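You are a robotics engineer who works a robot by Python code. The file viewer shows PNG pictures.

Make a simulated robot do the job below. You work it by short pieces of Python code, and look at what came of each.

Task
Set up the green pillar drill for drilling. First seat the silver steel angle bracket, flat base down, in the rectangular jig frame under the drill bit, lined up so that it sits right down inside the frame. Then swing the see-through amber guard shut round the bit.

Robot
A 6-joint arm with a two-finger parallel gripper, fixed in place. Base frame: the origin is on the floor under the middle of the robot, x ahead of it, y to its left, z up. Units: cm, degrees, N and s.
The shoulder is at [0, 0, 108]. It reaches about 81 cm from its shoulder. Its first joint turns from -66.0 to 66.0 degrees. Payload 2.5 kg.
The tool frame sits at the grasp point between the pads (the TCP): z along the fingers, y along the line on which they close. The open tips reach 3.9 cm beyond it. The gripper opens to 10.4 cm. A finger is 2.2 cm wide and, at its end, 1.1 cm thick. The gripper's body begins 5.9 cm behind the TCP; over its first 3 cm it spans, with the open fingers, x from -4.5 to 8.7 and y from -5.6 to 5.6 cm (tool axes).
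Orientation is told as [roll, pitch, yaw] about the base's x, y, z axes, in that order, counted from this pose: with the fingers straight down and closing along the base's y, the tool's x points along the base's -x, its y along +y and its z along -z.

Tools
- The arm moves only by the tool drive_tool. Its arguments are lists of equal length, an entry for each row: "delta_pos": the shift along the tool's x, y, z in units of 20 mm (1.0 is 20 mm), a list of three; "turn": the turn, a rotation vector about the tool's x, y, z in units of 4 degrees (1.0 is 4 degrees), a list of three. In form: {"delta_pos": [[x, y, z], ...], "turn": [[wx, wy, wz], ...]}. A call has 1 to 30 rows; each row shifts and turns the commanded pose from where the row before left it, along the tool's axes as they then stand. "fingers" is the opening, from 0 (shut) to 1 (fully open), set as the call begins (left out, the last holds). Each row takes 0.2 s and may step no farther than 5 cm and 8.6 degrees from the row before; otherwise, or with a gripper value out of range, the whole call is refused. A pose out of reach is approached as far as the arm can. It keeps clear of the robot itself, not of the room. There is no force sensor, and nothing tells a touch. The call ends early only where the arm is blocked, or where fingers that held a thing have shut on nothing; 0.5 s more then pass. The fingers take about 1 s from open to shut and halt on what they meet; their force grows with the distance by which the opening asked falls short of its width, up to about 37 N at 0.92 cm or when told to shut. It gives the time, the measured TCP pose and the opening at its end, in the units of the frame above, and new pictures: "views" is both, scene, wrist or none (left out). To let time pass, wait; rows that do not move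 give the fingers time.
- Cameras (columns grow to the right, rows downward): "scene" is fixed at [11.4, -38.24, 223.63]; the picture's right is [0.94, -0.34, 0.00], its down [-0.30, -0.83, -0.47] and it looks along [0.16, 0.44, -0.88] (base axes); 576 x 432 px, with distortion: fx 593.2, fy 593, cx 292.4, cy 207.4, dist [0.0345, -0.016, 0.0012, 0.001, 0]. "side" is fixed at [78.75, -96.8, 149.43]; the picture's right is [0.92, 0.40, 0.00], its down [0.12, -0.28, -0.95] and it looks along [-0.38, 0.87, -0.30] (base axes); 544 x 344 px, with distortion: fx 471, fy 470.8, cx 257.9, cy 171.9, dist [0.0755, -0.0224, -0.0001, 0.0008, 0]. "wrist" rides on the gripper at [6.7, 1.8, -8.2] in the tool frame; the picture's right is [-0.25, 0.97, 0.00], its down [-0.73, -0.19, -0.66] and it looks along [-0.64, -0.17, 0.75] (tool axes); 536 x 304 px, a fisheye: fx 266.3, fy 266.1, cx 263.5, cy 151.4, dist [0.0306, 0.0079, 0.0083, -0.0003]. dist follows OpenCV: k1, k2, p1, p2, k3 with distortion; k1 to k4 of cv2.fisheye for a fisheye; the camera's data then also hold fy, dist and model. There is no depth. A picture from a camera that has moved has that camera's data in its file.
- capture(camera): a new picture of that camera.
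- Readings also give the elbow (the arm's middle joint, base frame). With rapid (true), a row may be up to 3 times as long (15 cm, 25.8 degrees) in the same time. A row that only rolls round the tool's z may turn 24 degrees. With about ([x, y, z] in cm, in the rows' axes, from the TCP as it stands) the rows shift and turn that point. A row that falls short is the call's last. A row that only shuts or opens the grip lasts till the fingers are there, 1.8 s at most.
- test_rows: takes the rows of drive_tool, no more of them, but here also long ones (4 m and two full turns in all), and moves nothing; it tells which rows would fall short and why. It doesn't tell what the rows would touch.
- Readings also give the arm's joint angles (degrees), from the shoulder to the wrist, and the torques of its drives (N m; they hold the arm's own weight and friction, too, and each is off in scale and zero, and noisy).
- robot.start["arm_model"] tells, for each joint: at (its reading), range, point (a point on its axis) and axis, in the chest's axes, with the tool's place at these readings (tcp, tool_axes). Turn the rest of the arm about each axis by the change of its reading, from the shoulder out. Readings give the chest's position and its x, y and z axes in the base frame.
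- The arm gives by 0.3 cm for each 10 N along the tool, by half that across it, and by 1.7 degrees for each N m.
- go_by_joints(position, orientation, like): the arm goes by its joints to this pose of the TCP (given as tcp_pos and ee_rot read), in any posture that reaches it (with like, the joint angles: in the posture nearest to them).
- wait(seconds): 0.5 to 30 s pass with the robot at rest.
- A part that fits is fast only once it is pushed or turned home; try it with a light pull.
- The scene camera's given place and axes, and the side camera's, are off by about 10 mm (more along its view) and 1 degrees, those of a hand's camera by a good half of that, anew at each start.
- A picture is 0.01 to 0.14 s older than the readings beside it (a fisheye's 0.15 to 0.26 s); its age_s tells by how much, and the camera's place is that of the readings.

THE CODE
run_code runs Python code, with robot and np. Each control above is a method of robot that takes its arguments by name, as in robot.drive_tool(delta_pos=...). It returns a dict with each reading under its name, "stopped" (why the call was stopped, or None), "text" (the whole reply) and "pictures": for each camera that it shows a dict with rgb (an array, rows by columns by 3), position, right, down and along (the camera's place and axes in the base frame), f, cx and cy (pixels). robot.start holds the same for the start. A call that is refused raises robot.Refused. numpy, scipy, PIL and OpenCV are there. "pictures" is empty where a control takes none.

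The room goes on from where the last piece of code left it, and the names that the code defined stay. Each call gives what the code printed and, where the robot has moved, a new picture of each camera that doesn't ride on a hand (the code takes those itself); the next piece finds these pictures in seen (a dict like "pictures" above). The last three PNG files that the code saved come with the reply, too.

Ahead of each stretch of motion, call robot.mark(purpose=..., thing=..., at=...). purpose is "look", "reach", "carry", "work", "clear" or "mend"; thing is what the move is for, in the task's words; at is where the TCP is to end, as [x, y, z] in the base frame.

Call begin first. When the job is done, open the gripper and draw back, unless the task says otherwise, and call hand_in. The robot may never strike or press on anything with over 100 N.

Request:
begin()

```text
The code runs in /workdir/runs/start0.
clock: 0.0
tcp_pos: [18.16, 22.75, 131.35]
ee_rot: [0.0, 0.0, 0.0]
width: 10.4
joint angles: [-51.6, 3.0, 0.0, 67.9, -54.1, 140.3, -2.6]
joint torques: [0.28, -6.47, 0.38, -4.12, -0.08, -0.03, -0.03]
elbow: [2.73, 3.44, 140.75]
chest position: [0.05, 0.01, 107.99]
chest axes: [[1.0, 0.0, 0.0], [0.0, 1.0, 0.0], [0.0, 0.0, 1.0]]
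at 0 s; pictures: scene, side
```

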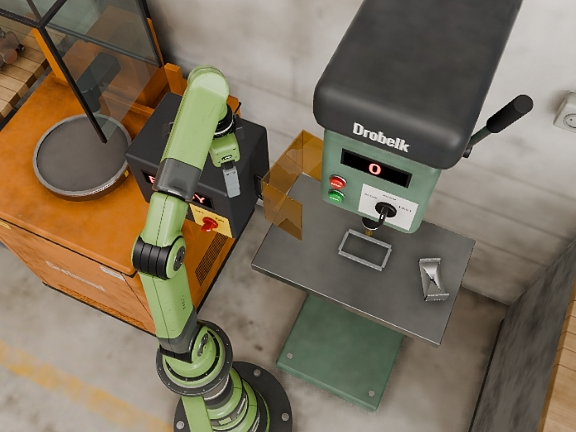

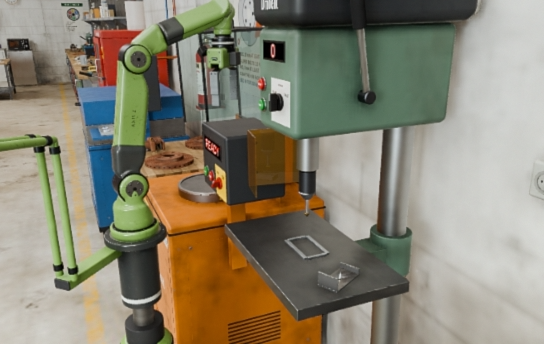

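```python
import cv2, json
from PIL import Image
s=robot.start
print({k:v for k,v in s.items() if k!='pictures'})
P=s['pictures']
for k,v in P.items():
    print(k,{a:b for a,b in v.items() if a!='rgb'})
def crop(img,box,z,name):
    im=Image.fromarray(img).crop(box); im=im.resize((im.width*z,im.height*z),Image.BICUBIC); im.save(name)
crop(P['scene']['rgb'],(240,110,490,360),4,'a.png')
crop(P['side']['rgb'],(210,110,430,330),5,'b.png')
w=robot.capture(camera='wrist')
print({a:b for a,b in w['pictures']['wrist'].items() if a!='rgb'})
crop(w['pictures']['wrist']['rgb'],(0,0,536,304),2,'c.png')
```

```text
{'stopped': None, 'text': 'clock: 0.0\ntcp_pos: [18.16, 22.75, 131.35]\nee_rot: [0.0, 0.0, 0.0]\nwidth: 10.4\njoint angles: [-51.6, 3.0, 0.0, 67.9, -54.1, 140.3, -2.6]\njoint torques: [0.28, -6.47, 0.38, -4.12, -0.08, -0.03, -0.03]\nelbow: [2.73, 3.44, 140.75]\nchest position: [0.05, 0.01, 107.99]\nchest axes: [[1.0, 0.0, 0.0], [0.0, 1.0, 0.0], [0.0, 0.0, 1.0]]', 'clock': 0.0, 'tcp_pos': [18.16, 22.75, 131.35], 'ee_rot': [0.0, 0.0, 0.0], 'width': 10.4, 'joint angles': [-51.6, 3.0, 0.0, 67.9, -54.1, 140.3, -2.6], 'joint torques': [0.28, -6.47, 0.38, -4.12, -0.08, -0.03, -0.03], 'elbow': [2.73, 3.44, 140.75], 'chest position': [0.05, 0.01, 107.99], 'chest axes': [[1.0, 0.0, 0.0], [0.0, 1.0, 0.0], [0.0, 0.0, 1.0]], 'arm_model': {'at': [-51.56, 3.03, 0.0, 67.92, -54.14, 140.27, -2.61], 'range': [[-64.0, 64.0], [-84.0, 118.0], [0.0, 0.0], [2.0, 147.0], [-164.0, 164.0], [-164.0, 164.0], [-172.0, 172.0]], 'point': [[0.0, 0.0, -11.5], [0.0, 0.0, 0.0], [0.32, 0.41, 9.89], [2.78, 3.5, 32.81], [7.3, 9.2, 38.22], [18.09, 22.79, 44.21], [18.09, 22.8, 37.81]], 'axis': [[0.0, 0.0, -1.0], [-0.7833, 0.6217, 0.0], [0.0, 0.0, 0.0], [-0.7833, 0.6217, 0.0], [0.5876, 0.7404, 0.3265], [0.039,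 0.8651, -0.5], [-0.0003, 0.0002, -1.0]], 'slides': [False, False, False, False, False, False, False], 'tcp': [18.08, 22.8, 23.36], 'tool_axes': [[-1.0, -0.0003, 0.0003], [-0.0003, 1.0, 0.0002], [-0.0003, 0.0002, -1.0]]}}
scene {'position': array([ 11.4 , -38.24, 223.63]), 'right': array([ 0.9407, -0.3392,  0.    ]), 'down': array([-0.2994, -0.8303, -0.47  ]), 'along': array([ 0.1594,  0.4421, -0.8827]), 'f': 593.2, 'cx': 292.4, 'cy': 207.4, 'fy': 593.0, 'dist': array([ 0.0345, -0.016 ,  0.0012,  0.001 ,  0.    ]), 'model': 'radial', 'age_s': 0.1}
wrist {'position': array([ 11.37,  24.58, 139.6 ]), 'right': array([ 2.519e-01,  9.678e-01, -5.000e-04]), 'down': array([ 0.7299, -0.1896,  0.6568]), 'along': array([ 0.6355, -0.1658, -0.7541]), 'f': 266.3, 'cx': 263.5, 'cy': 151.4, 'fy': 266.1, 'dist': array([ 0.0306,  0.0079,  0.0083, -0.0003]), 'model': 'fisheye', 'age_s': 0.19}
side {'position': array([ 78.75, -96.8 , 149.43]), 'right': array([0.9184, 0.3957, 0.    ]), 'down': array([ 0.1207, -0.2801, -0.9524]), 'along': array([-0.3768,  0.8746, -0.3049]), 'f': 471.0, 'cx': 257.9, 'cy': 171.9, 'fy': 470.8, 'dist': array([ 0.0755, -0.0224, -0.0001,  0.0008,  0.    ]), 'model': 'radial', 'age_s': 0.094}
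{'position': array([ 11.37,  24.58, 139.6 ]), 'right': array([ 2.519e-01,  9.678e-01, -5.000e-04]), 'down': array([ 0.7299, -0.1896,  0.6568]), 'along': array([ 0.6355, -0.1658, -0.7541]), 'f': 266.3, 'cx': 263.5, 'cy': 151.4, 'fy': 266.1, 'dist': array([ 0.0306,  0.0079,  0.0083, -0.0003]), 'model': 'fisheye', 'age_s': 0.19}
at 0 s; pictures: a.png, b.png, c.png
```

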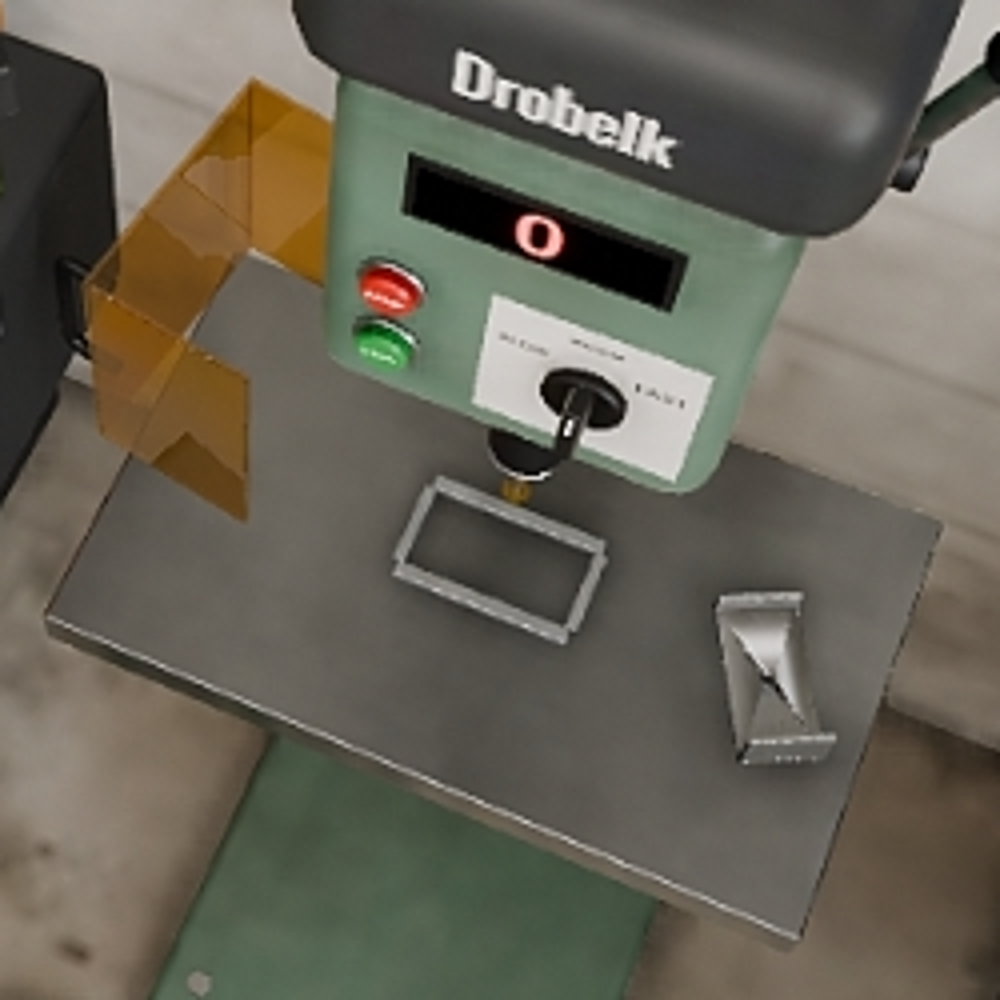

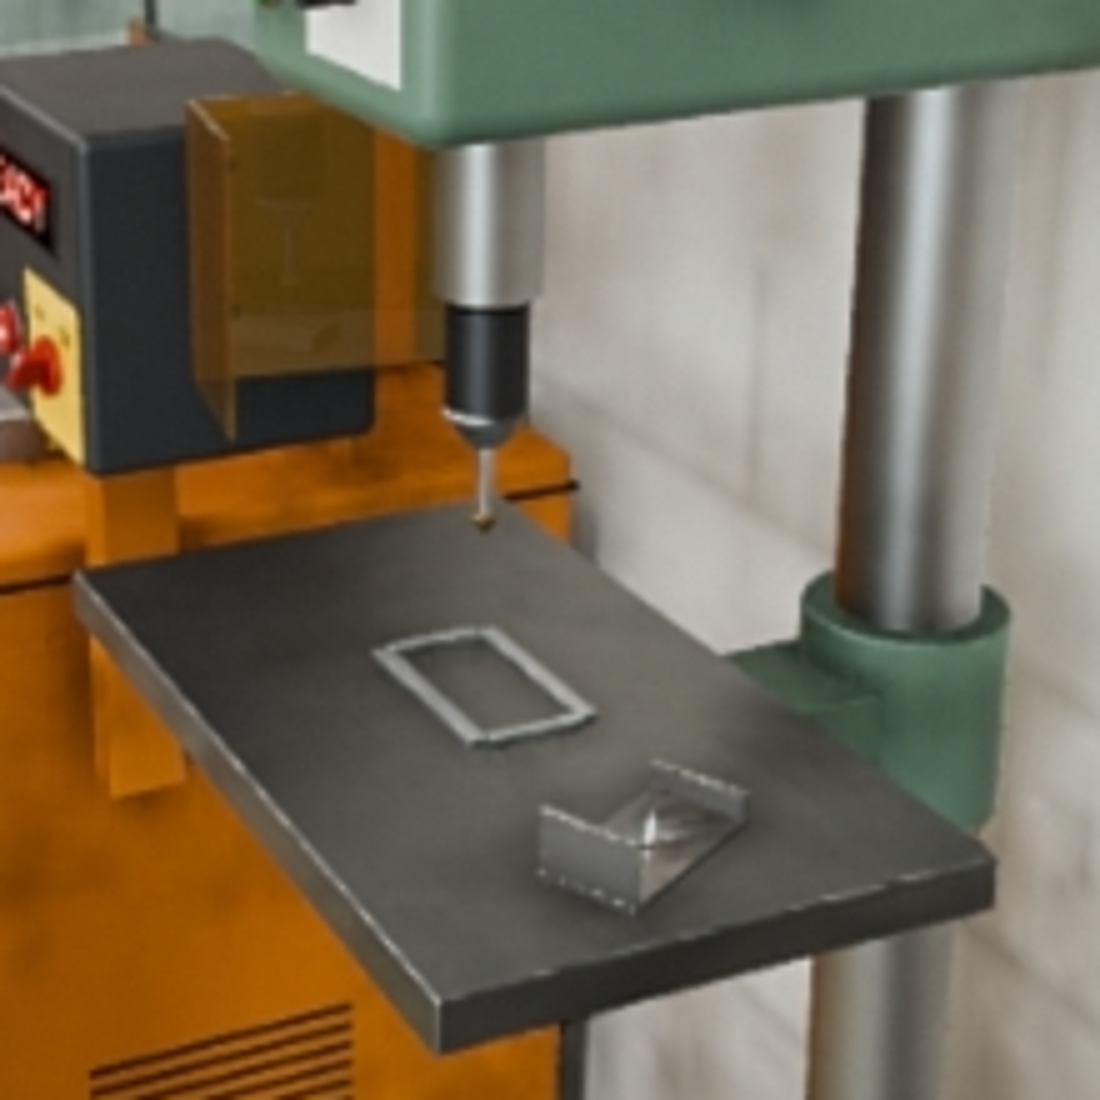

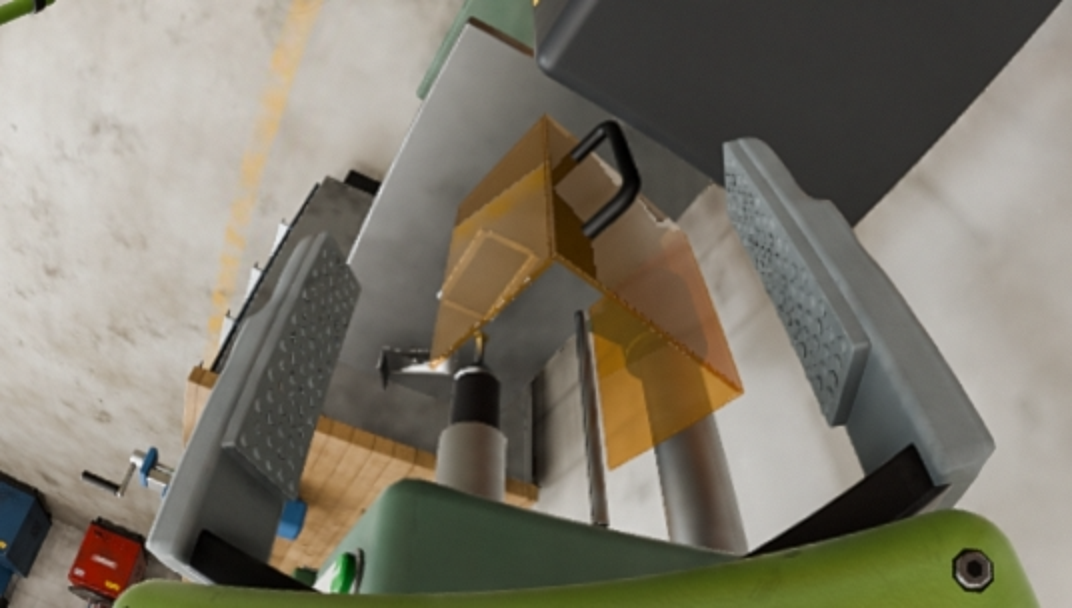

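```python
from scipy.spatial.transform import Rotation as Rot
from scipy.optimize import least_squares
np.set_printoptions(precision=2,suppress=True,linewidth=160)
def Kof(c): return np.array([[c['f'],0,c['cx']],[0,c.get('fy',c['f']),c['cy']],[0,0,1.]])
def Rc(c): return np.array([c['right'],c['down'],c['along']]).T
def ray(c,uv):
    p=np.array(uv,float).reshape(-1,1,2)
    if c['model']=='fisheye': n=cv2.fisheye.undistortPoints(p,Kof(c),np.array(c['dist']))
    else: n=cv2.undistortPoints(p,Kof(c),np.array(c['dist']))
    n=n.reshape(2); d=Rc(c)@np.array([n[0],n[1],1.]); return np.array(c['position'],float),d/np.linalg.norm(d)
def proj(c,X):
    X=np.array(X,float).reshape(-1,3); q=(X-c['position'])@Rc(c)
    if c['model']=='fisheye':
        r=np.hypot(q[:,0],q[:,1]); th=np.arctan2(r,q[:,2]); k=c['dist']
        td=th*(1+k[0]*th**2+k[1]*th**4+k[2]*th**6+k[3]*th**8)
        return np.stack([c['f']*td*q[:,0]/np.maximum(r,1e-9)+c['cx'],c['fy']*td*q[:,1]/np.maximum(r,1e-9)+c['cy']],1)
    return cv2.projectPoints(q.reshape(-1,1,3),np.zeros(3),np.zeros(3),Kof(c),np.array(c['dist']))[0].reshape(-1,2)
def tri(obs):
    A=np.zeros((3,3));b=np.zeros(3);rs=[ray(c,uv) for c,uv in obs]
    for o,d in rs:
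        M=np.eye(3)-np.outer(d,d);A+=M;b+=M@o
    X=np.linalg.solve(A,b)
    return X,[round(float(np.linalg.norm(np.cross(X-o,d))),2) for o,d in rs]
def onz(c,uv,z):
    o,d=ray(c,uv); return o+d*(z-o[2])/d[2]
S=P['scene'];D=P['side'];W0=P['wrist']
def sa(x,y): return (240+(x+.5)/4-.5,110+(y+.5)/4-.5)
def sb(x,y): return (210+(x+.5)/5-.5,110+(y+.5)/5-.5)
def sc(x,y): return ((x+.5)/2-.5,(y+.5)/2-.5)
pts={'tFL':[(S,sa(48,615)),(D,sb(77,573)),(W0,sc(469,20))],
'tFR':[(S,sa(800,936)),(D,sb(440,1006))],
'tBR':[(S,sa(942,524)),(D,sb(995,862))],
'tBL':[(S,sa(250,252)),(D,sb(497,497))],
'jFL':[(S,sa(392,570)),(D,sb(372,652))],
'jFR':[(S,sa(568,642)),(D,sb(474,745))],
'jBR':[(S,sa(607,546)),(D,sb(597,714))],
'jBL':[(S,sa(437,477)),(D,sb(490,626))],
'bit':[(S,sa(515,497)),(D,sb(484,528)),(W0,sc(480,326))],
'g_free_top':[(S,sa(247,374)),(D,sb(226,137)),(W0,sc(432,364))],
'g_free_bot':[(S,sa(246,521)),(D,sb(232,441)),(W0,sc(458,212))],
'g_c1_top':[(S,sa(86,280)),(D,sb(190,102)),(W0,sc(554,256))],
'g_c1_bot':[(S,sa(100,434)),(D,sb(194,380)),(W0,sc(547,116))],
'g_c2_top':[(S,sa(252,79)),(W0,sc(743,392))],
}
for k,v in pts.items(): print(k,*tri(v))
crop(S['rgb'],(405,245,465,310),14,'a.png')
crop(D['rgb'],(305,250,370,300),14,'b.png')
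crop(W0['rgb'],(170,40,400,280),4,'c.png')
```

```text
tFL [19.63 16.99 92.03] [1.24, 0.5, 0.89]
tFR [ 53.53 -16.31  92.92] [0.6, 0.6]
tBR [72.79  3.39 93.41] [0.38, 0.38]
tBL [39.97 34.91 93.96] [0.66, 0.66]
jFL [40.34 11.37 93.89] [0.6, 0.6]
jFR [48.4   3.73 93.81] [0.5, 0.5]
jBR [53.13  8.57 94.12] [0.35, 0.35]
jBL [45.24 16.12 94.22] [0.44, 0.44]
bit [ 46.29  10.65 101.62] [1.04, 0.52, 0.92]
g_free_top [ 31.09  13.74 120.31] [0.94, 0.81, 0.5]
g_free_bot [ 31.36  13.47 103.56] [0.76, 0.62, 0.33]
g_c1_top [ 25.43  21.75 120.19] [0.84, 0.84, 0.44]
g_c1_bot [ 25.37  21.85 103.4 ] [0.92, 0.73, 0.6]
g_c2_top [ 38.76  31.23 119.43] [0.19, 0.19]
at 0 s; pictures: a.png, b.png, c.png
```

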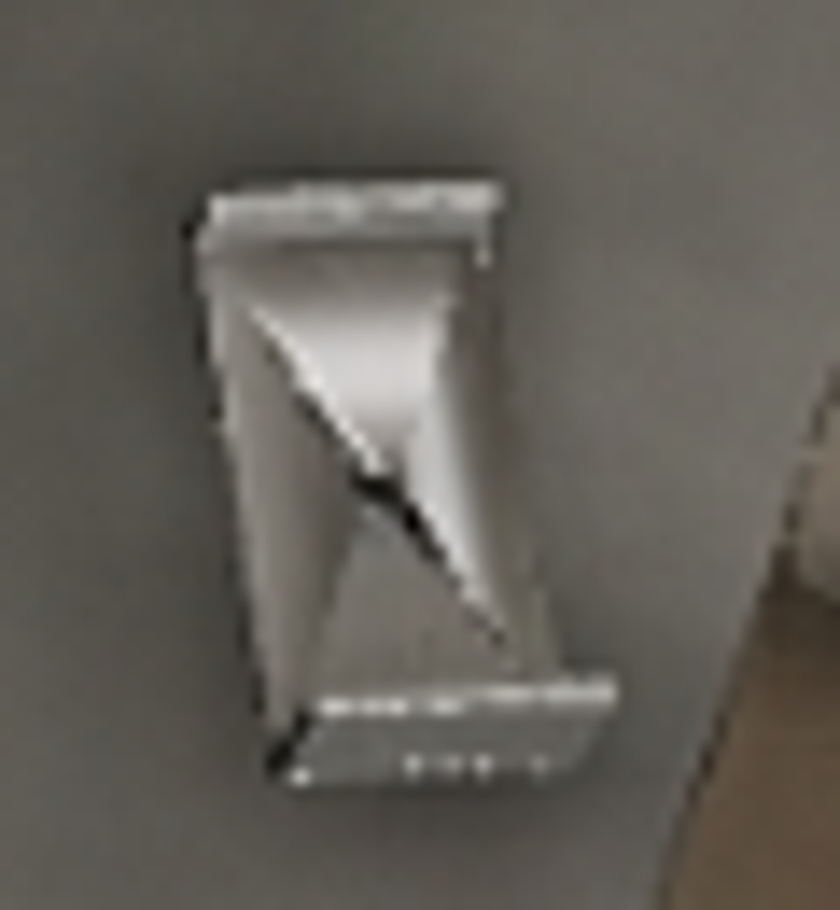

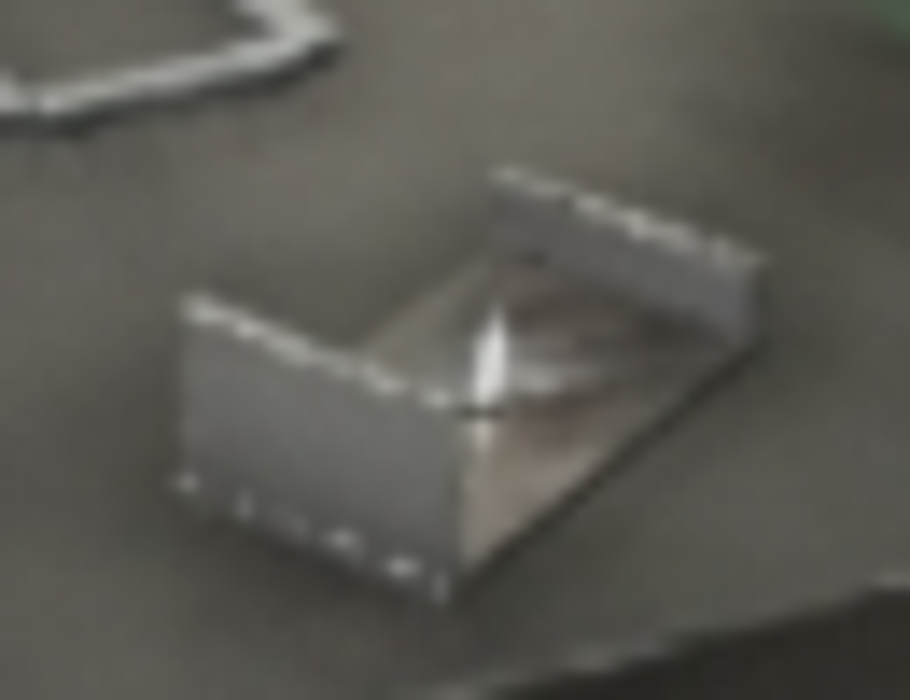

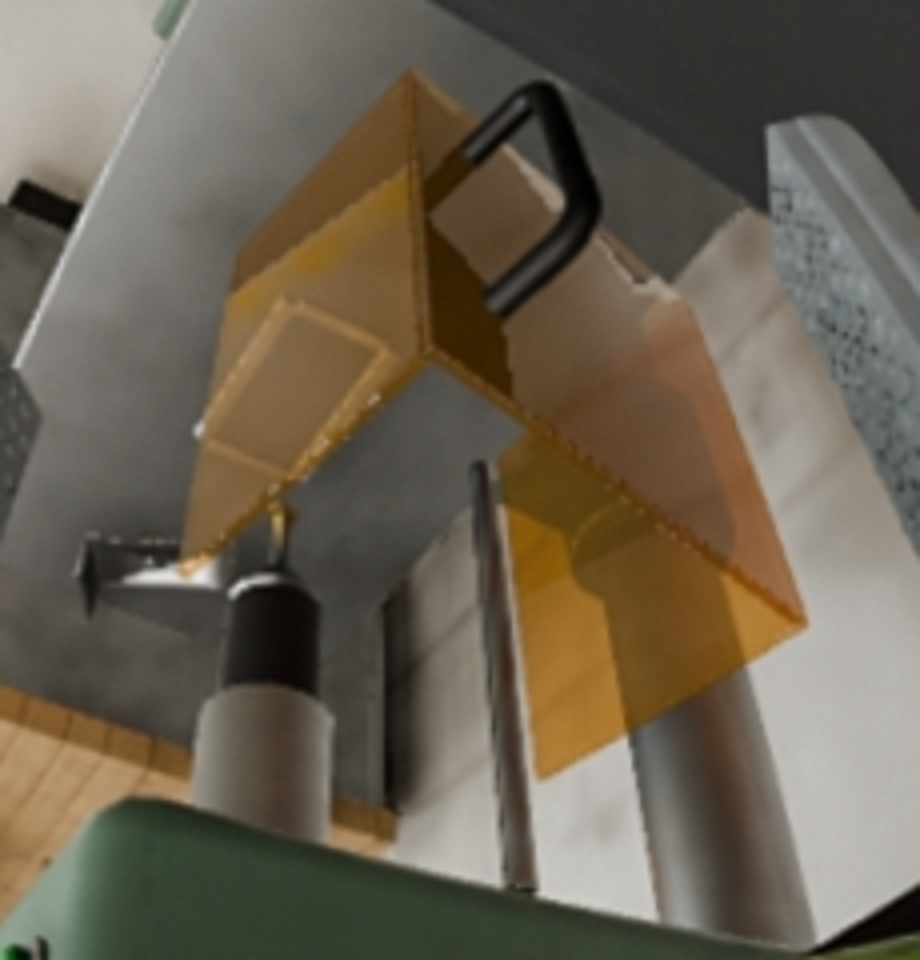

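```python
def mk(x0,y0,z): return lambda x,y:(x0+(x+.5)/z-.5,y0+(y+.5)/z-.5)
s2=mk(405,245,14);d2=mk(305,250,14);w2=mk(170,40,4)
pb={'fl_top_L':[(S,s2(315,708)),(D,d2(185,300)),(W0,w2(80,570))],
'fl_top_R':[(S,s2(618,690)),(D,d2(462,408)),(W0,w2(88,617))],
'fl_bot_L':[(S,s2(280,785)),(D,d2(180,495)),(W0,w2(88,536))],
'fl_bot_R':[(S,s2(578,770)),(D,d2(450,598))],
'lip_top_L':[(S,s2(212,200)),(D,d2(495,172))],
'lip_top_R':[(S,s2(500,188)),(D,d2(762,258))],
}
for k,v in pb.items(): print(k,*tri(v))
crop(S['rgb'],(180,50,330,250),6,'a.png')
crop(D['rgb'],(170,0,470,230),4,'b.png')
crop(S['rgb'],(290,0,576,280),4,'c.png')
```

```text
fl_top_L [54.33 -5.7  96.09] [0.97, 0.44, 0.79]
fl_top_R [59.   -7.16 96.04] [1.01, 0.37, 0.98]
fl_bot_L [54.42 -5.88 92.81] [0.89, 0.39, 0.68]
fl_bot_R [59.3  -7.7  93.69] [0.45, 0.45]
lip_top_L [57.41  2.83 95.37] [0.53, 0.53]
lip_top_R [62.06  1.45 95.47] [0.42, 0.42]
at 0 s; pictures: a.png, b.png, c.png
```

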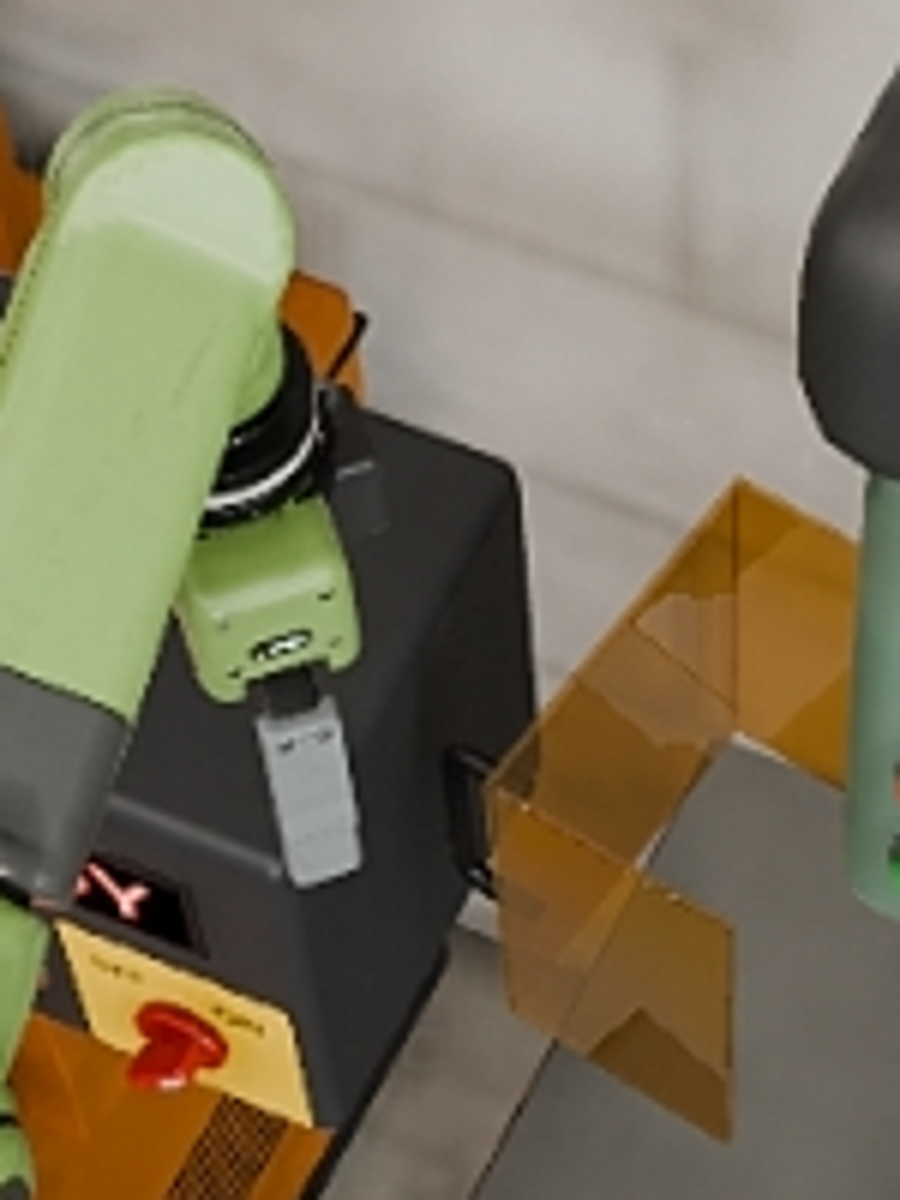

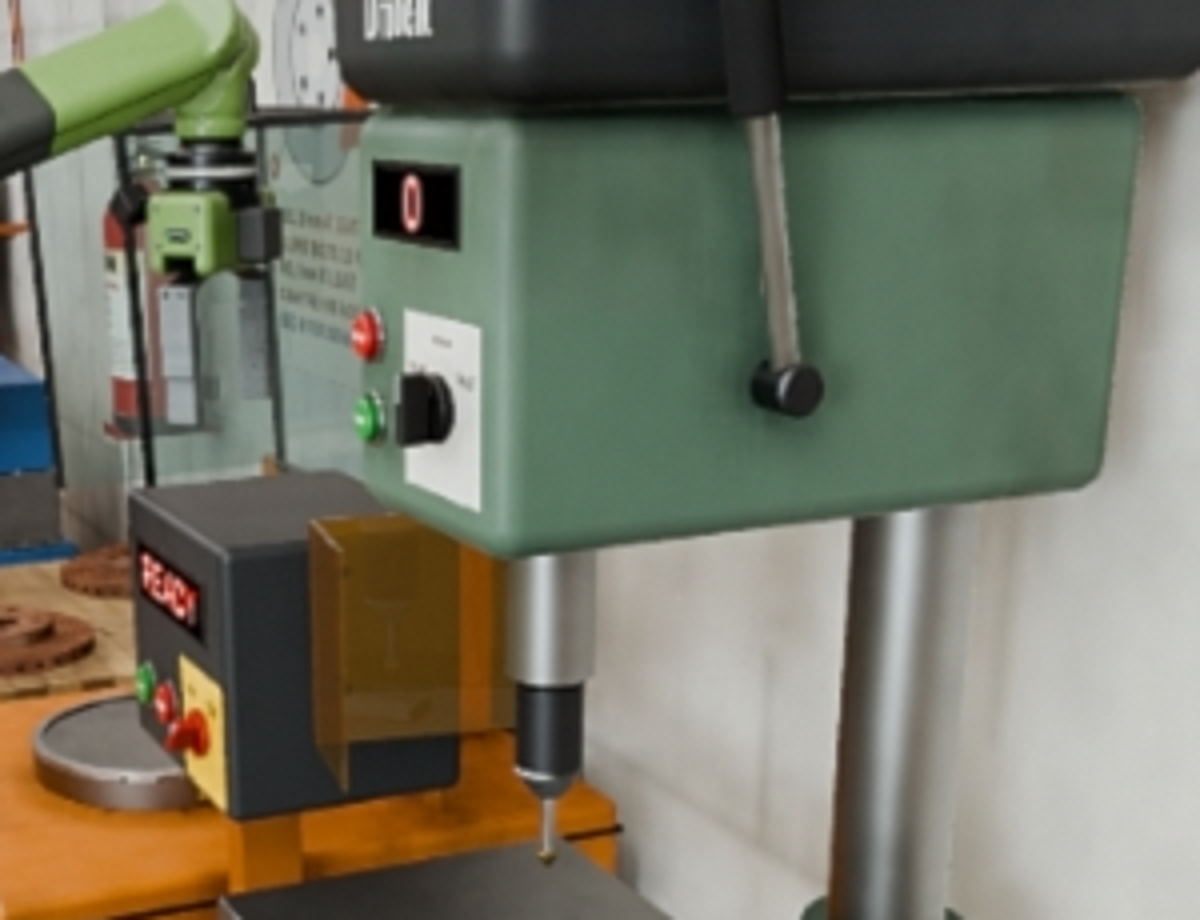

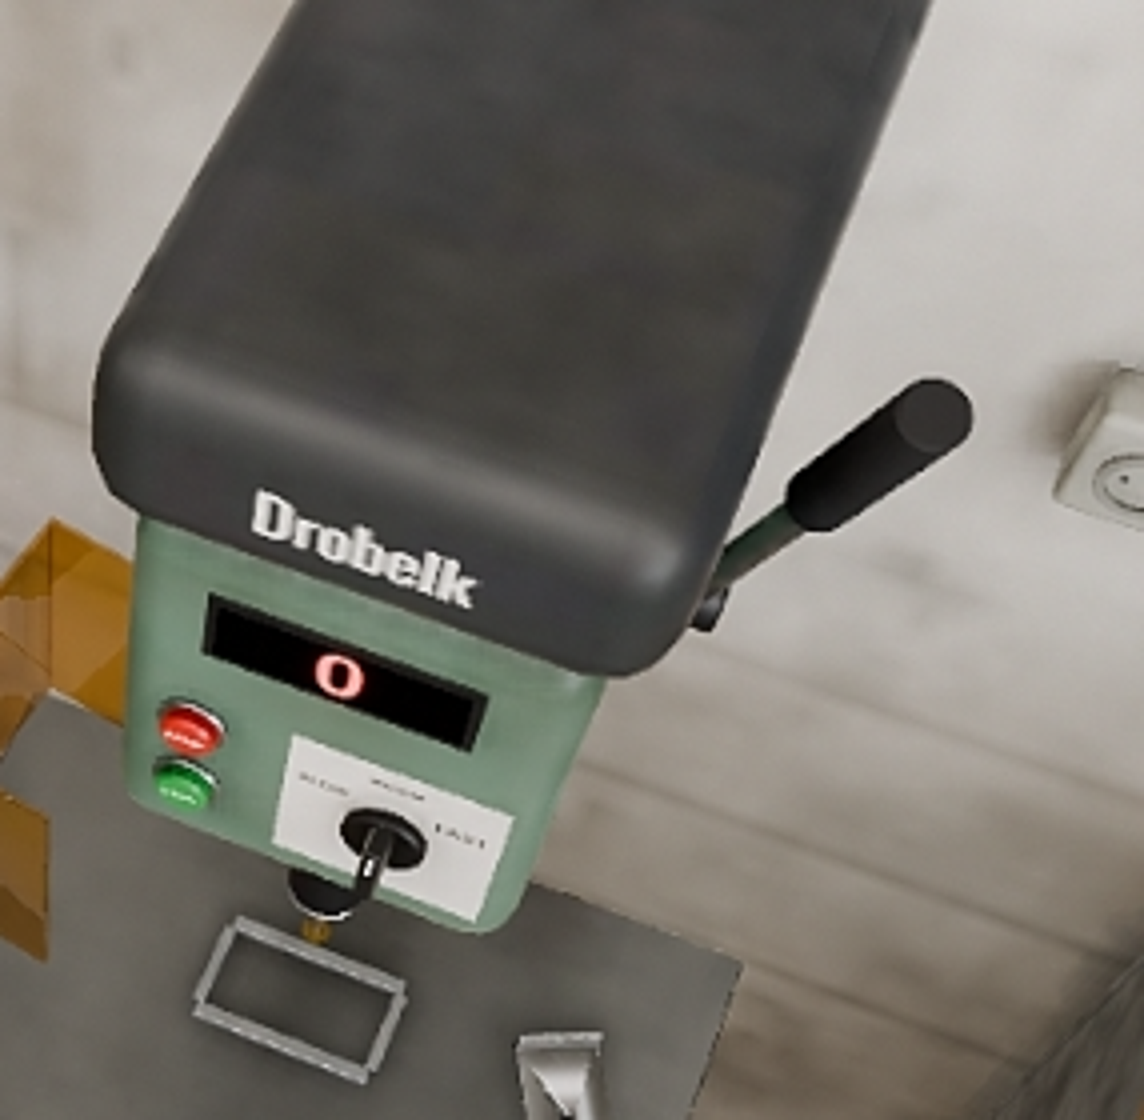

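```python
s3=mk(180,50,6);d3=mk(170,0,4);s4=mk(290,0,4)
OB={}
nm={id(S):'S',id(D):'D',id(W0):'W0'}
for k,v in {**pts,**pb}.items(): OB[k]=[(nm[id(c)],uv) for c,uv in v]
OB['g_free_top'][2]=('W0',w2(182,576));OB['g_free_bot'][2]=('W0',w2(238,256));OB['g_c1_top'][2]=('W0',w2(427,350));OB['g_c1_bot'][2]=('W0',w2(411,68));OB['g_c2_top'][1]=('W0',w2(806,624))
OB['bit']=[('S',sa(515,492)),('D',sb(484,521)),('W0',w2(281,511))]
OB['jFL'].append(('W0',w2(283,297)));OB['jBL'].append(('W0',w2(400,347)));OB['jFR'].append(('W0',w2(193,436)))
OB.update({
'panTL':[('S',s4(292,735)),('D',d3(405,309))],'panTR':[('S',s4(513,817)),('D',d3(480,327))],
'panBR':[('S',s4(476,921)),('D',d3(481,512))],'panBL':[('S',s4(273,841)),('D',d3(405,479))],
'disTL':[('S',s4(210,592)),('D',d3(372,160))],'disTR':[('S',s4(489,697)),('D',d3(461,166))],
'disBR':[('S',s4(472,753)),('D',d3(461,250))],'disBL':[('S',s4(203,654)),('D',d3(373,236))],
'ftL':[('S',s3(290,887)),('D',d3(167,425))],'ftR':[('S',s3(361,869)),('D',d3(198,424))],
'boxTF':[('S',s3(292,880)),('D',d3(229,551))],
'boxBF':[('S',s3(328,1135)),('D',d3(236,820))],
'hub':[('S',s4(714,612)),('D',d3(802,390))],
'g_c2_bot':[('S',s3(735,712)),('W0',w2(655,290))],
})
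del OB['g_c2_bot'],OB['boxBF']
CAM={'S':S,'D':D,'W0':W0}
def adj(c,p):
    c=dict(c);R=Rc(c);c['position']=np.array(c['position'])+R@p[:3]
    R=R@Rot.from_rotvec(np.radians(p[3:])).as_matrix();c['right'],c['down'],c['along']=R.T;return c
names=list(OB)
X0=np.array([tri([(CAM[c],uv) for c,uv in OB[k]])[0] for k in names])
def unpack(x):
    C={k:adj(c,x[0:6] if k=='S' else x[6:12] if k=='D' else x[12:18]) for k,c in CAM.items()}
    return C,dict(zip(names,x[18:].reshape(-1,3)))
def res(x):
    C,X=unpack(x);r=[]
    r+=list(x[0:6]/[.7,.7,1.2,.7,.7,.7]);r+=list(x[6:12]/[.7,.7,1.2,.7,.7,.7]);r+=list(x[12:18]/[.4,.4,.6,.4,.4,.4])
    for k in names:
        for c,uv in OB[k]: r+=list((proj(C[c],X[k])[0]-uv)/.6)
    for g in (['tFL','tFR','tBR','tBL','fl_bot_L','fl_bot_R'],['jFL','jFR','jBR','jBL'],['g_free_top','g_c1_top','g_c2_top'],['g_free_bot','g_c1_bot'],['panTL','panTR'],['panBL','panBR'],['disTL','disTR'],['disBL','disBR'],['fl_top_L','fl_top_R'],['lip_top_L','lip_top_R']):
        z=np.array([X[k][2] for k in g]);r+=list((z-z.mean())/.05)
    for a,b in (('g_free_top','g_free_bot'),('g_c1_top','g_c1_bot'),('panTL','panBL'),('panTR','panBR'),('disTL','disBL'),('disTR','disBR'),('fl_top_L','fl_bot_L'),('fl_top_R','fl_bot_R')):
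        r+=list((X[a]-X[b])[:2]/.05)
    r+=list((X['ftL']-[17.06,16.6,127.45])/[.15,.4,.2]);r+=list((X['ftR']-[19.26,16.6,127.45])/[.15,.4,.2])
    r+=list((X['tFL']+X['tBR']-X['tFR']-X['tBL'])[:2]/.1)
    r.append((X['tFL']-X['tFR'])@(X['tBR']-X['tFR'])/48/.1)
    return np.array(r)
sol=least_squares(res,np.r_[np.zeros(18),X0.ravel()],loss='soft_l1')
C,X=unpack(sol.x);print(sol.x[:18].reshape(3,6),sol.cost)
for k in names: print(k,X[k],[np.round(proj(C[c],X[k])[0]-uv,1) for c,uv in OB[k]])
```

```text
[[-0.39  0.62 -1.09  0.34 -0.45  0.74]
 [ 0.12  0.09  0.78  0.07  0.18  1.17]
 [ 0.04 -0.29  0.29 -0.47  0.2  -0.2 ]] 30.27798928761437
tFL [19.22 17.48 92.43] [array([-0.2, -0.2]), array([ 0. , -0.1]), array([-0. ,  0.7])]
tFR [ 52.48 -15.76  92.42] [array([0.1, 0.4]), array([-0.2, -1.2])]
tBR [72.23  3.98 92.42] [array([0.4, 0. ]), array([ 0.1, -0.7])]
tBL [39.02 37.22 92.44] [array([-2.5,  0.4]), array([0.3, 0. ])]
jFL [39.57 12.51 93.07] [array([0.2, 0.5]), array([ 0.4, -0.2]), array([ 0.1, -0.4])]
jFR [47.56  4.58 93.05] [array([0.2, 0.4]), array([-0.3, -0.4]), array([0.4, 0.1])]
jBR [52.42  9.61 93.06] [array([ 0.2, -0.3]), array([-0.4,  0.2])]
jBL [44.46 17.52 93.06] [array([-0.5, -0.1]), array([-0.1,  0.3]), array([-0. ,  0.6])]
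bit [ 46.01  11.02 102.19] [array([0.2, 0.1]), array([-0.2, -0.1]), array([ 0.2, -0.1])]
g_free_top [ 30.82  14.23 120.3 ] [array([-0.1,  0.5]), array([0.2, 0.2]), array([-0.3,  0.3])]
g_free_bot [ 30.82  14.2  103.51] [array([ 0.2, -0.2]), array([ 0.2, -0.5]), array([ 0.5, -0.9])]
g_c1_top [ 25.06  22.32 120.31] [array([-0.1,  0.3]), array([-0.2, -0.7]), array([ 0.2, -0.2])]
g_c1_bot [ 25.04  22.33 103.51] [array([ 0.6, -0.4]), array([0.4, 0. ]), array([-0.6, -0. ])]
g_c2_top [ 37.52  31.16 120.31] [array([ 0.1, -0.2]), array([-0.1, -0.1])]
fl_top_L [53.82 -5.38 95.96] [array([-0. , -0.2]), array([0.1, 0.5]), array([-0.6,  0.1])]
fl_top_R [58.51 -6.85 95.95] [array([0. , 0.1]), array([-0.3,  0.1]), array([0.1, 0.8])]
fl_bot_L [53.83 -5.39 92.46] [array([-0.3, -0.4]), array([0.2, 0.6]), array([ 0. , -1.4])]
fl_bot_R [58.51 -6.85 92.45] [array([-0.4, -0.4]), array([0.1, 0.9])]
lip_top_L [56.71  3.67 94.39] [array([-0.1,  0.2]), array([ 0.2, -0.2])]
lip_top_R [61.4   2.24 94.39] [array([ 0. , -0.1]), array([-0. ,  0.1])]
panTL [ 38.77   5.71 136.96] [array([-0.1, -0.1]), array([ 0., -0.])]
panTR [ 45.77  -1.24 136.97] [array([-0. ,  0.1]), array([ 0.3, -0. ])]
panBR [ 45.78  -1.24 127.15] [array([-0.1,  0.1]), array([-0.1, -0.2])]
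panBL [ 38.77   5.72 127.16] [array([-0.1,  0.4]), array([ 0.4, -0. ])]
disTL [ 35.69   8.73 145.01] [array([-0.2,  0.7]), array([ 0.2, -0.2])]
disTR [ 44.04   0.43 145.  ] [array([0. , 0.1]), array([ 0. , -0.2])]
disBR [ 44.04   0.42 140.71] [array([-0. , -0.1]), array([-0. ,  0.1])]
disBL [ 35.69   8.72 140.71] [array([-0. , -0.2]), array([0.2, 0.1])]
ftL [ 17.04  16.67 127.45] [array([0.1, 0. ]), array([ 0., -0.])]
ftR [ 19.32  16.52 127.53] [array([-0. , -0.3]), array([-0.5,  0.5])]
boxTF [ 17.92  22.86 117.25] [array([ 0.2, -0.4]), array([-0.9,  0.2])]
hub [ 60.78   7.03 132.94] [array([ 0.5, -0.5]), array([-1.4,  0.4])]
at 0 s; pictures: none, as the robot has not moved
```

```python
Sc,Dc,Wc=C['S'],C['D'],C['W0'];PW=sol.x[12:18].copy();PS=sol.x[:6].copy();PD=sol.x[6:12].copy()
J0=np.array([46.0,11.05,0]);U=np.array([1,1,0])/2**.5;V=np.array([-1,1,0])/2**.5;Z=np.array([0,0,1.])
def uvz(p): p=np.array(p)-J0; return np.stack([p@U,p@V,p@Z],-1)
def xyz(u,v,z): return J0+u*U+v*V+z*Z
for k,o in {'h_top':[(Sc,s3(455,757)),(Wc,w2(585,215))],'h_bot':[(Sc,s3(473,878)),(Wc,w2(538,92))],
 'h_botfoot':[(Sc,s3(537,912)),(Wc,w2(465,157))],
 'boxTB':[(Sc,s3(512,463)),(Dc,d3(460,535))],
 'headBR':[(Sc,s4(492,935)),(Dc,d3(503,560))],'headBL':[(Sc,s4(133,800)),(Dc,d3(365,487)),(Wc,w2(125,800))],
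 'knob':[(Sc,s4(362,897)),(Dc,d3(398,445))],'green':[(Sc,s4(180,792)),(Dc,d3(362,418))],
 }.items():
    x,e=tri(o);print(k,x,e,uvz(x))
print('box', uvz(onz(Sc,s3(512,463),117.25)), uvz(onz(Wc,sc(540,66),117.0)),uvz(onz(Wc,sc(720,185),117.0)),uvz(onz(Wc,sc(860,220),117.0)))
crop(S['rgb'],(235,150,295,215),15,'a.png')
crop(W0['rgb'],(250,10,370,140),8,'b.png')
am=s['arm_model'];CH=np.array(s['chest position'])
AP=np.array(am['point']);AA=np.array(am['axis']);Q0=np.array(am['at']);RG=np.array(am['range'])
def fk(q,full=False):
    R=np.eye(3);t=CH.copy();fr=[]
    for i in range(7):
        if i!=2:
            a=AA[i]/np.linalg.norm(AA[i]);Ri=Rot.from_rotvec(a*np.radians(q[i]-Q0[i])).as_matrix()
            t=t+R@(AP[i]-Ri@AP[i]);R=R@Ri
        fr.append(R@AP[i]+t)
    p=R@np.array(am['tcp'])+t;Rt=R@np.array(am['tool_axes']).T
    return (p,Rt,np.array(fr)) if full else (p,Rt)
IX=[0,1,3,4,5,6]
def ik(p,R,q0):
    def f(x):
        q=np.zeros(7);q[IX]=x;a,b=fk(q);return np.r_[a-p,20*Rot.from_matrix(b@R.T).as_rotvec()]
    so=least_squares(f,np.array(q0,float)[IX],method='lm');q=np.zeros(7);q[IX]=so.x;return q,np.linalg.norm(so.fun)
RB=np.diag([-1.,1,-1])
def R_of(e): return Rot.from_euler('xyz',e,degrees=True).as_matrix()@RB
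def e_of(R): return Rot.from_matrix(R@RB.T).as_euler('xyz',degrees=True)
def Rh(head,tilt,roll=0): return Rot.from_euler('z',head,degrees=True).as_matrix()@Rot.from_euler('y',-tilt,degrees=True).as_matrix()@RB@Rot.from_euler('z',roll,degrees=True).as_matrix()
def allik(p,R):
    out=[]
    for q5 in (-120,-40,40,120):
        for q6 in (-80,80):
            for q7 in (-90,90):
                q,e=ik(p,R,[-np.degrees(np.arctan2(p[1],p[0])),40,0,80,q5,q6,q7]);q=(q+180)%360-180
                if e<.05 and q[3]>0 and abs(q[0])<100 and not any(np.abs(q-o).max()<1 for o in out): out.append(q)
    return out
for tilt in (40,50,60,70):
  for roll in (0,180):
    for nme,pp,h in (('pick',np.array([56.2,-6,95]),-17.7),('place',xyz(0,-4.7,95),45)):
        R=Rh(h,tilt,roll);p=pp-2.8*R[:,2]
        qs=allik(p,R);print(tilt,roll,nme,[q.round(0) for q in qs],uvz(fk(qs[0],1)[2][[3,5]]).round(0).tolist())
```

```text
h_top [ 24.98  26.44 115.9 ] [0.14, 0.14] [ -3.98  25.75 115.9 ]
h_bot [ 25.1   26.29 107.39] [0.2, 0.2] [ -4.    25.56 107.39]
h_botfoot [ 26.69  23.63 107.98] [0.07, 0.07] [ -4.76  22.55 107.98]
boxTB [ 30.83  37.44 116.28] [0.09, 0.09] [  7.93  29.39 116.28]
headBR [ 47.08  -1.16 124.54] [0.04, 0.04] [ -7.87  -9.4  124.54]
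headBL [ 34.    11.47 125.1 ] [0.32, 0.31, 0.39] [ -8.19   8.78 125.1 ]
knob [ 40.44   0.36 130.23] [0.06, 0.06] [-11.49  -3.63 130.23]
green [ 34.99   8.18 130.18] [0.02, 0.02] [ -9.81   5.75 130.18]
box [  7.42  29.02 117.25] [-11.18  28.84 117.  ] [ -0.74  28.61 117.  ] [  7.72  31.79 117.  ]
40 0 pick [array([  2.,  38.,   0., 103., -91.,  12.,  97.]), array([  2.,  38.,   0., 103.,  95., -12., -77.])] [[-25.0, 8.0, 132.0], [-12.0, -6.0, 113.0]]
40 0 place [array([  4.,  34.,   0., 111., -92., -35.,  70.]), array([   5.,   34.,    0.,  111.,   70.,   35., -128.])] [[-27.0, 9.0, 134.0], [-15.0, -5.0, 113.0]]
40 180 pick [array([  2.,  38.,   0., 103., -91.,  12., -83.]), array([  2.,  38.,   0., 103.,  95., -12., 103.])] [[-25.0, 8.0, 132.0], [-12.0, -6.0, 113.0]]
40 180 place [array([   5.,   34.,    0.,  111.,  -92.,  -35., -110.]), array([  5.,  34.,   0., 111.,  70.,  35.,  52.])] [[-27.0, 9.0, 134.0], [-15.0, -5.0, 113.0]]
50 0 pick [array([  1.,  39.,   0., 111.,  43., -26., -17.]), array([   1.,   39.,    0.,  111., -150.,   26.,  150.])] [[-24.0, 8.0, 132.0], [-13.0, -3.0, 110.0]]
50 0 place [array([  8.,  37.,   0., 116., -68., -45.,  48.]), array([   8.,   37.,    0.,  116.,   89.,   45., -155.])] [[-27.0, 7.0, 133.0], [-18.0, -5.0, 110.0]]
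50 180 pick [array([   1.,   39.,    0.,  111., -150.,   26.,  -30.]), array([  1.,  39.,   0., 111.,  43., -26., 163.])] [[-24.0, 8.0, 132.0], [-13.0, -3.0, 110.0]]
50 180 place [array([   8.,   37.,    0.,  116.,  -68.,  -45., -132.]), array([  8.,  37.,   0., 116.,  89.,  45.,  25.])] [[-27.0, 7.0, 133.0], [-18.0, -5.0, 110.0]]
60 0 pick [array([ -0.,  42.,   0., 116.,  37., -46.,   1.]), array([  -0.,   42.,    0.,  116., -167.,   46.,  157.])] [[-23.0, 8.0, 131.0], [-14.0, -1.0, 107.0]]
60 0 place [array([  11.,   41.,    0.,  119.,   96.,   59., -174.]), array([ 11.,  41.,   0., 119., -53., -59.,  38.])] [[-27.0, 5.0, 131.0], [-20.0, -5.0, 107.0]]
60 180 pick [array([  -0.,   42.,    0.,  116., -167.,   46.,  -22.]), array([  -0.,   42.,    0.,  116.,   37.,  -46., -179.])] [[-23.0, 8.0, 131.0], [-14.0, -1.0, 107.0]]
60 180 place [array([  11.,   41.,    0.,  119.,  -53.,  -59., -142.]), array([ 11.,  41.,   0., 119.,  96.,  59.,   6.])] [[-27.0, 5.0, 131.0], [-20.0, -5.0, 107.0]]
70 0 pick [array([  -1.,   47.,    0.,  120., -177.,   67.,  156.]), array([ -1.,  47.,   0., 120.,  40., -67.,  13.])] [[-22.0, 7.0, 129.0], [-15.0, 0.0, 103.0]]
70 0 place [array([ 13.,  46.,   0., 121.,  96.,  75., 171.]), array([ 13.,  46.,   0., 121., -42., -75.,  33.])] [[-27.0, 3.0, 129.0], [-22.0, -5.0, 103.0]]
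70 180 pick [array([  -1.,   47.,    0.,  120.,   40.,  -67., -167.]), array([  -1.,   47.,    0.,  120., -177.,   67.,  -24.])] [[-22.0, 7.0, 129.0], [-15.0, 0.0, 103.0]]
70 180 place [array([  13.,   46.,    0.,  121.,  -42.,  -75., -147.]), array([ 13.,  46.,   0., 121.,  96.,  75.,  -9.])] [[-27.0, 3.0, 129.0], [-22.0, -5.0, 103.0]]
at 0 s; pictures: a.png, b.png
```

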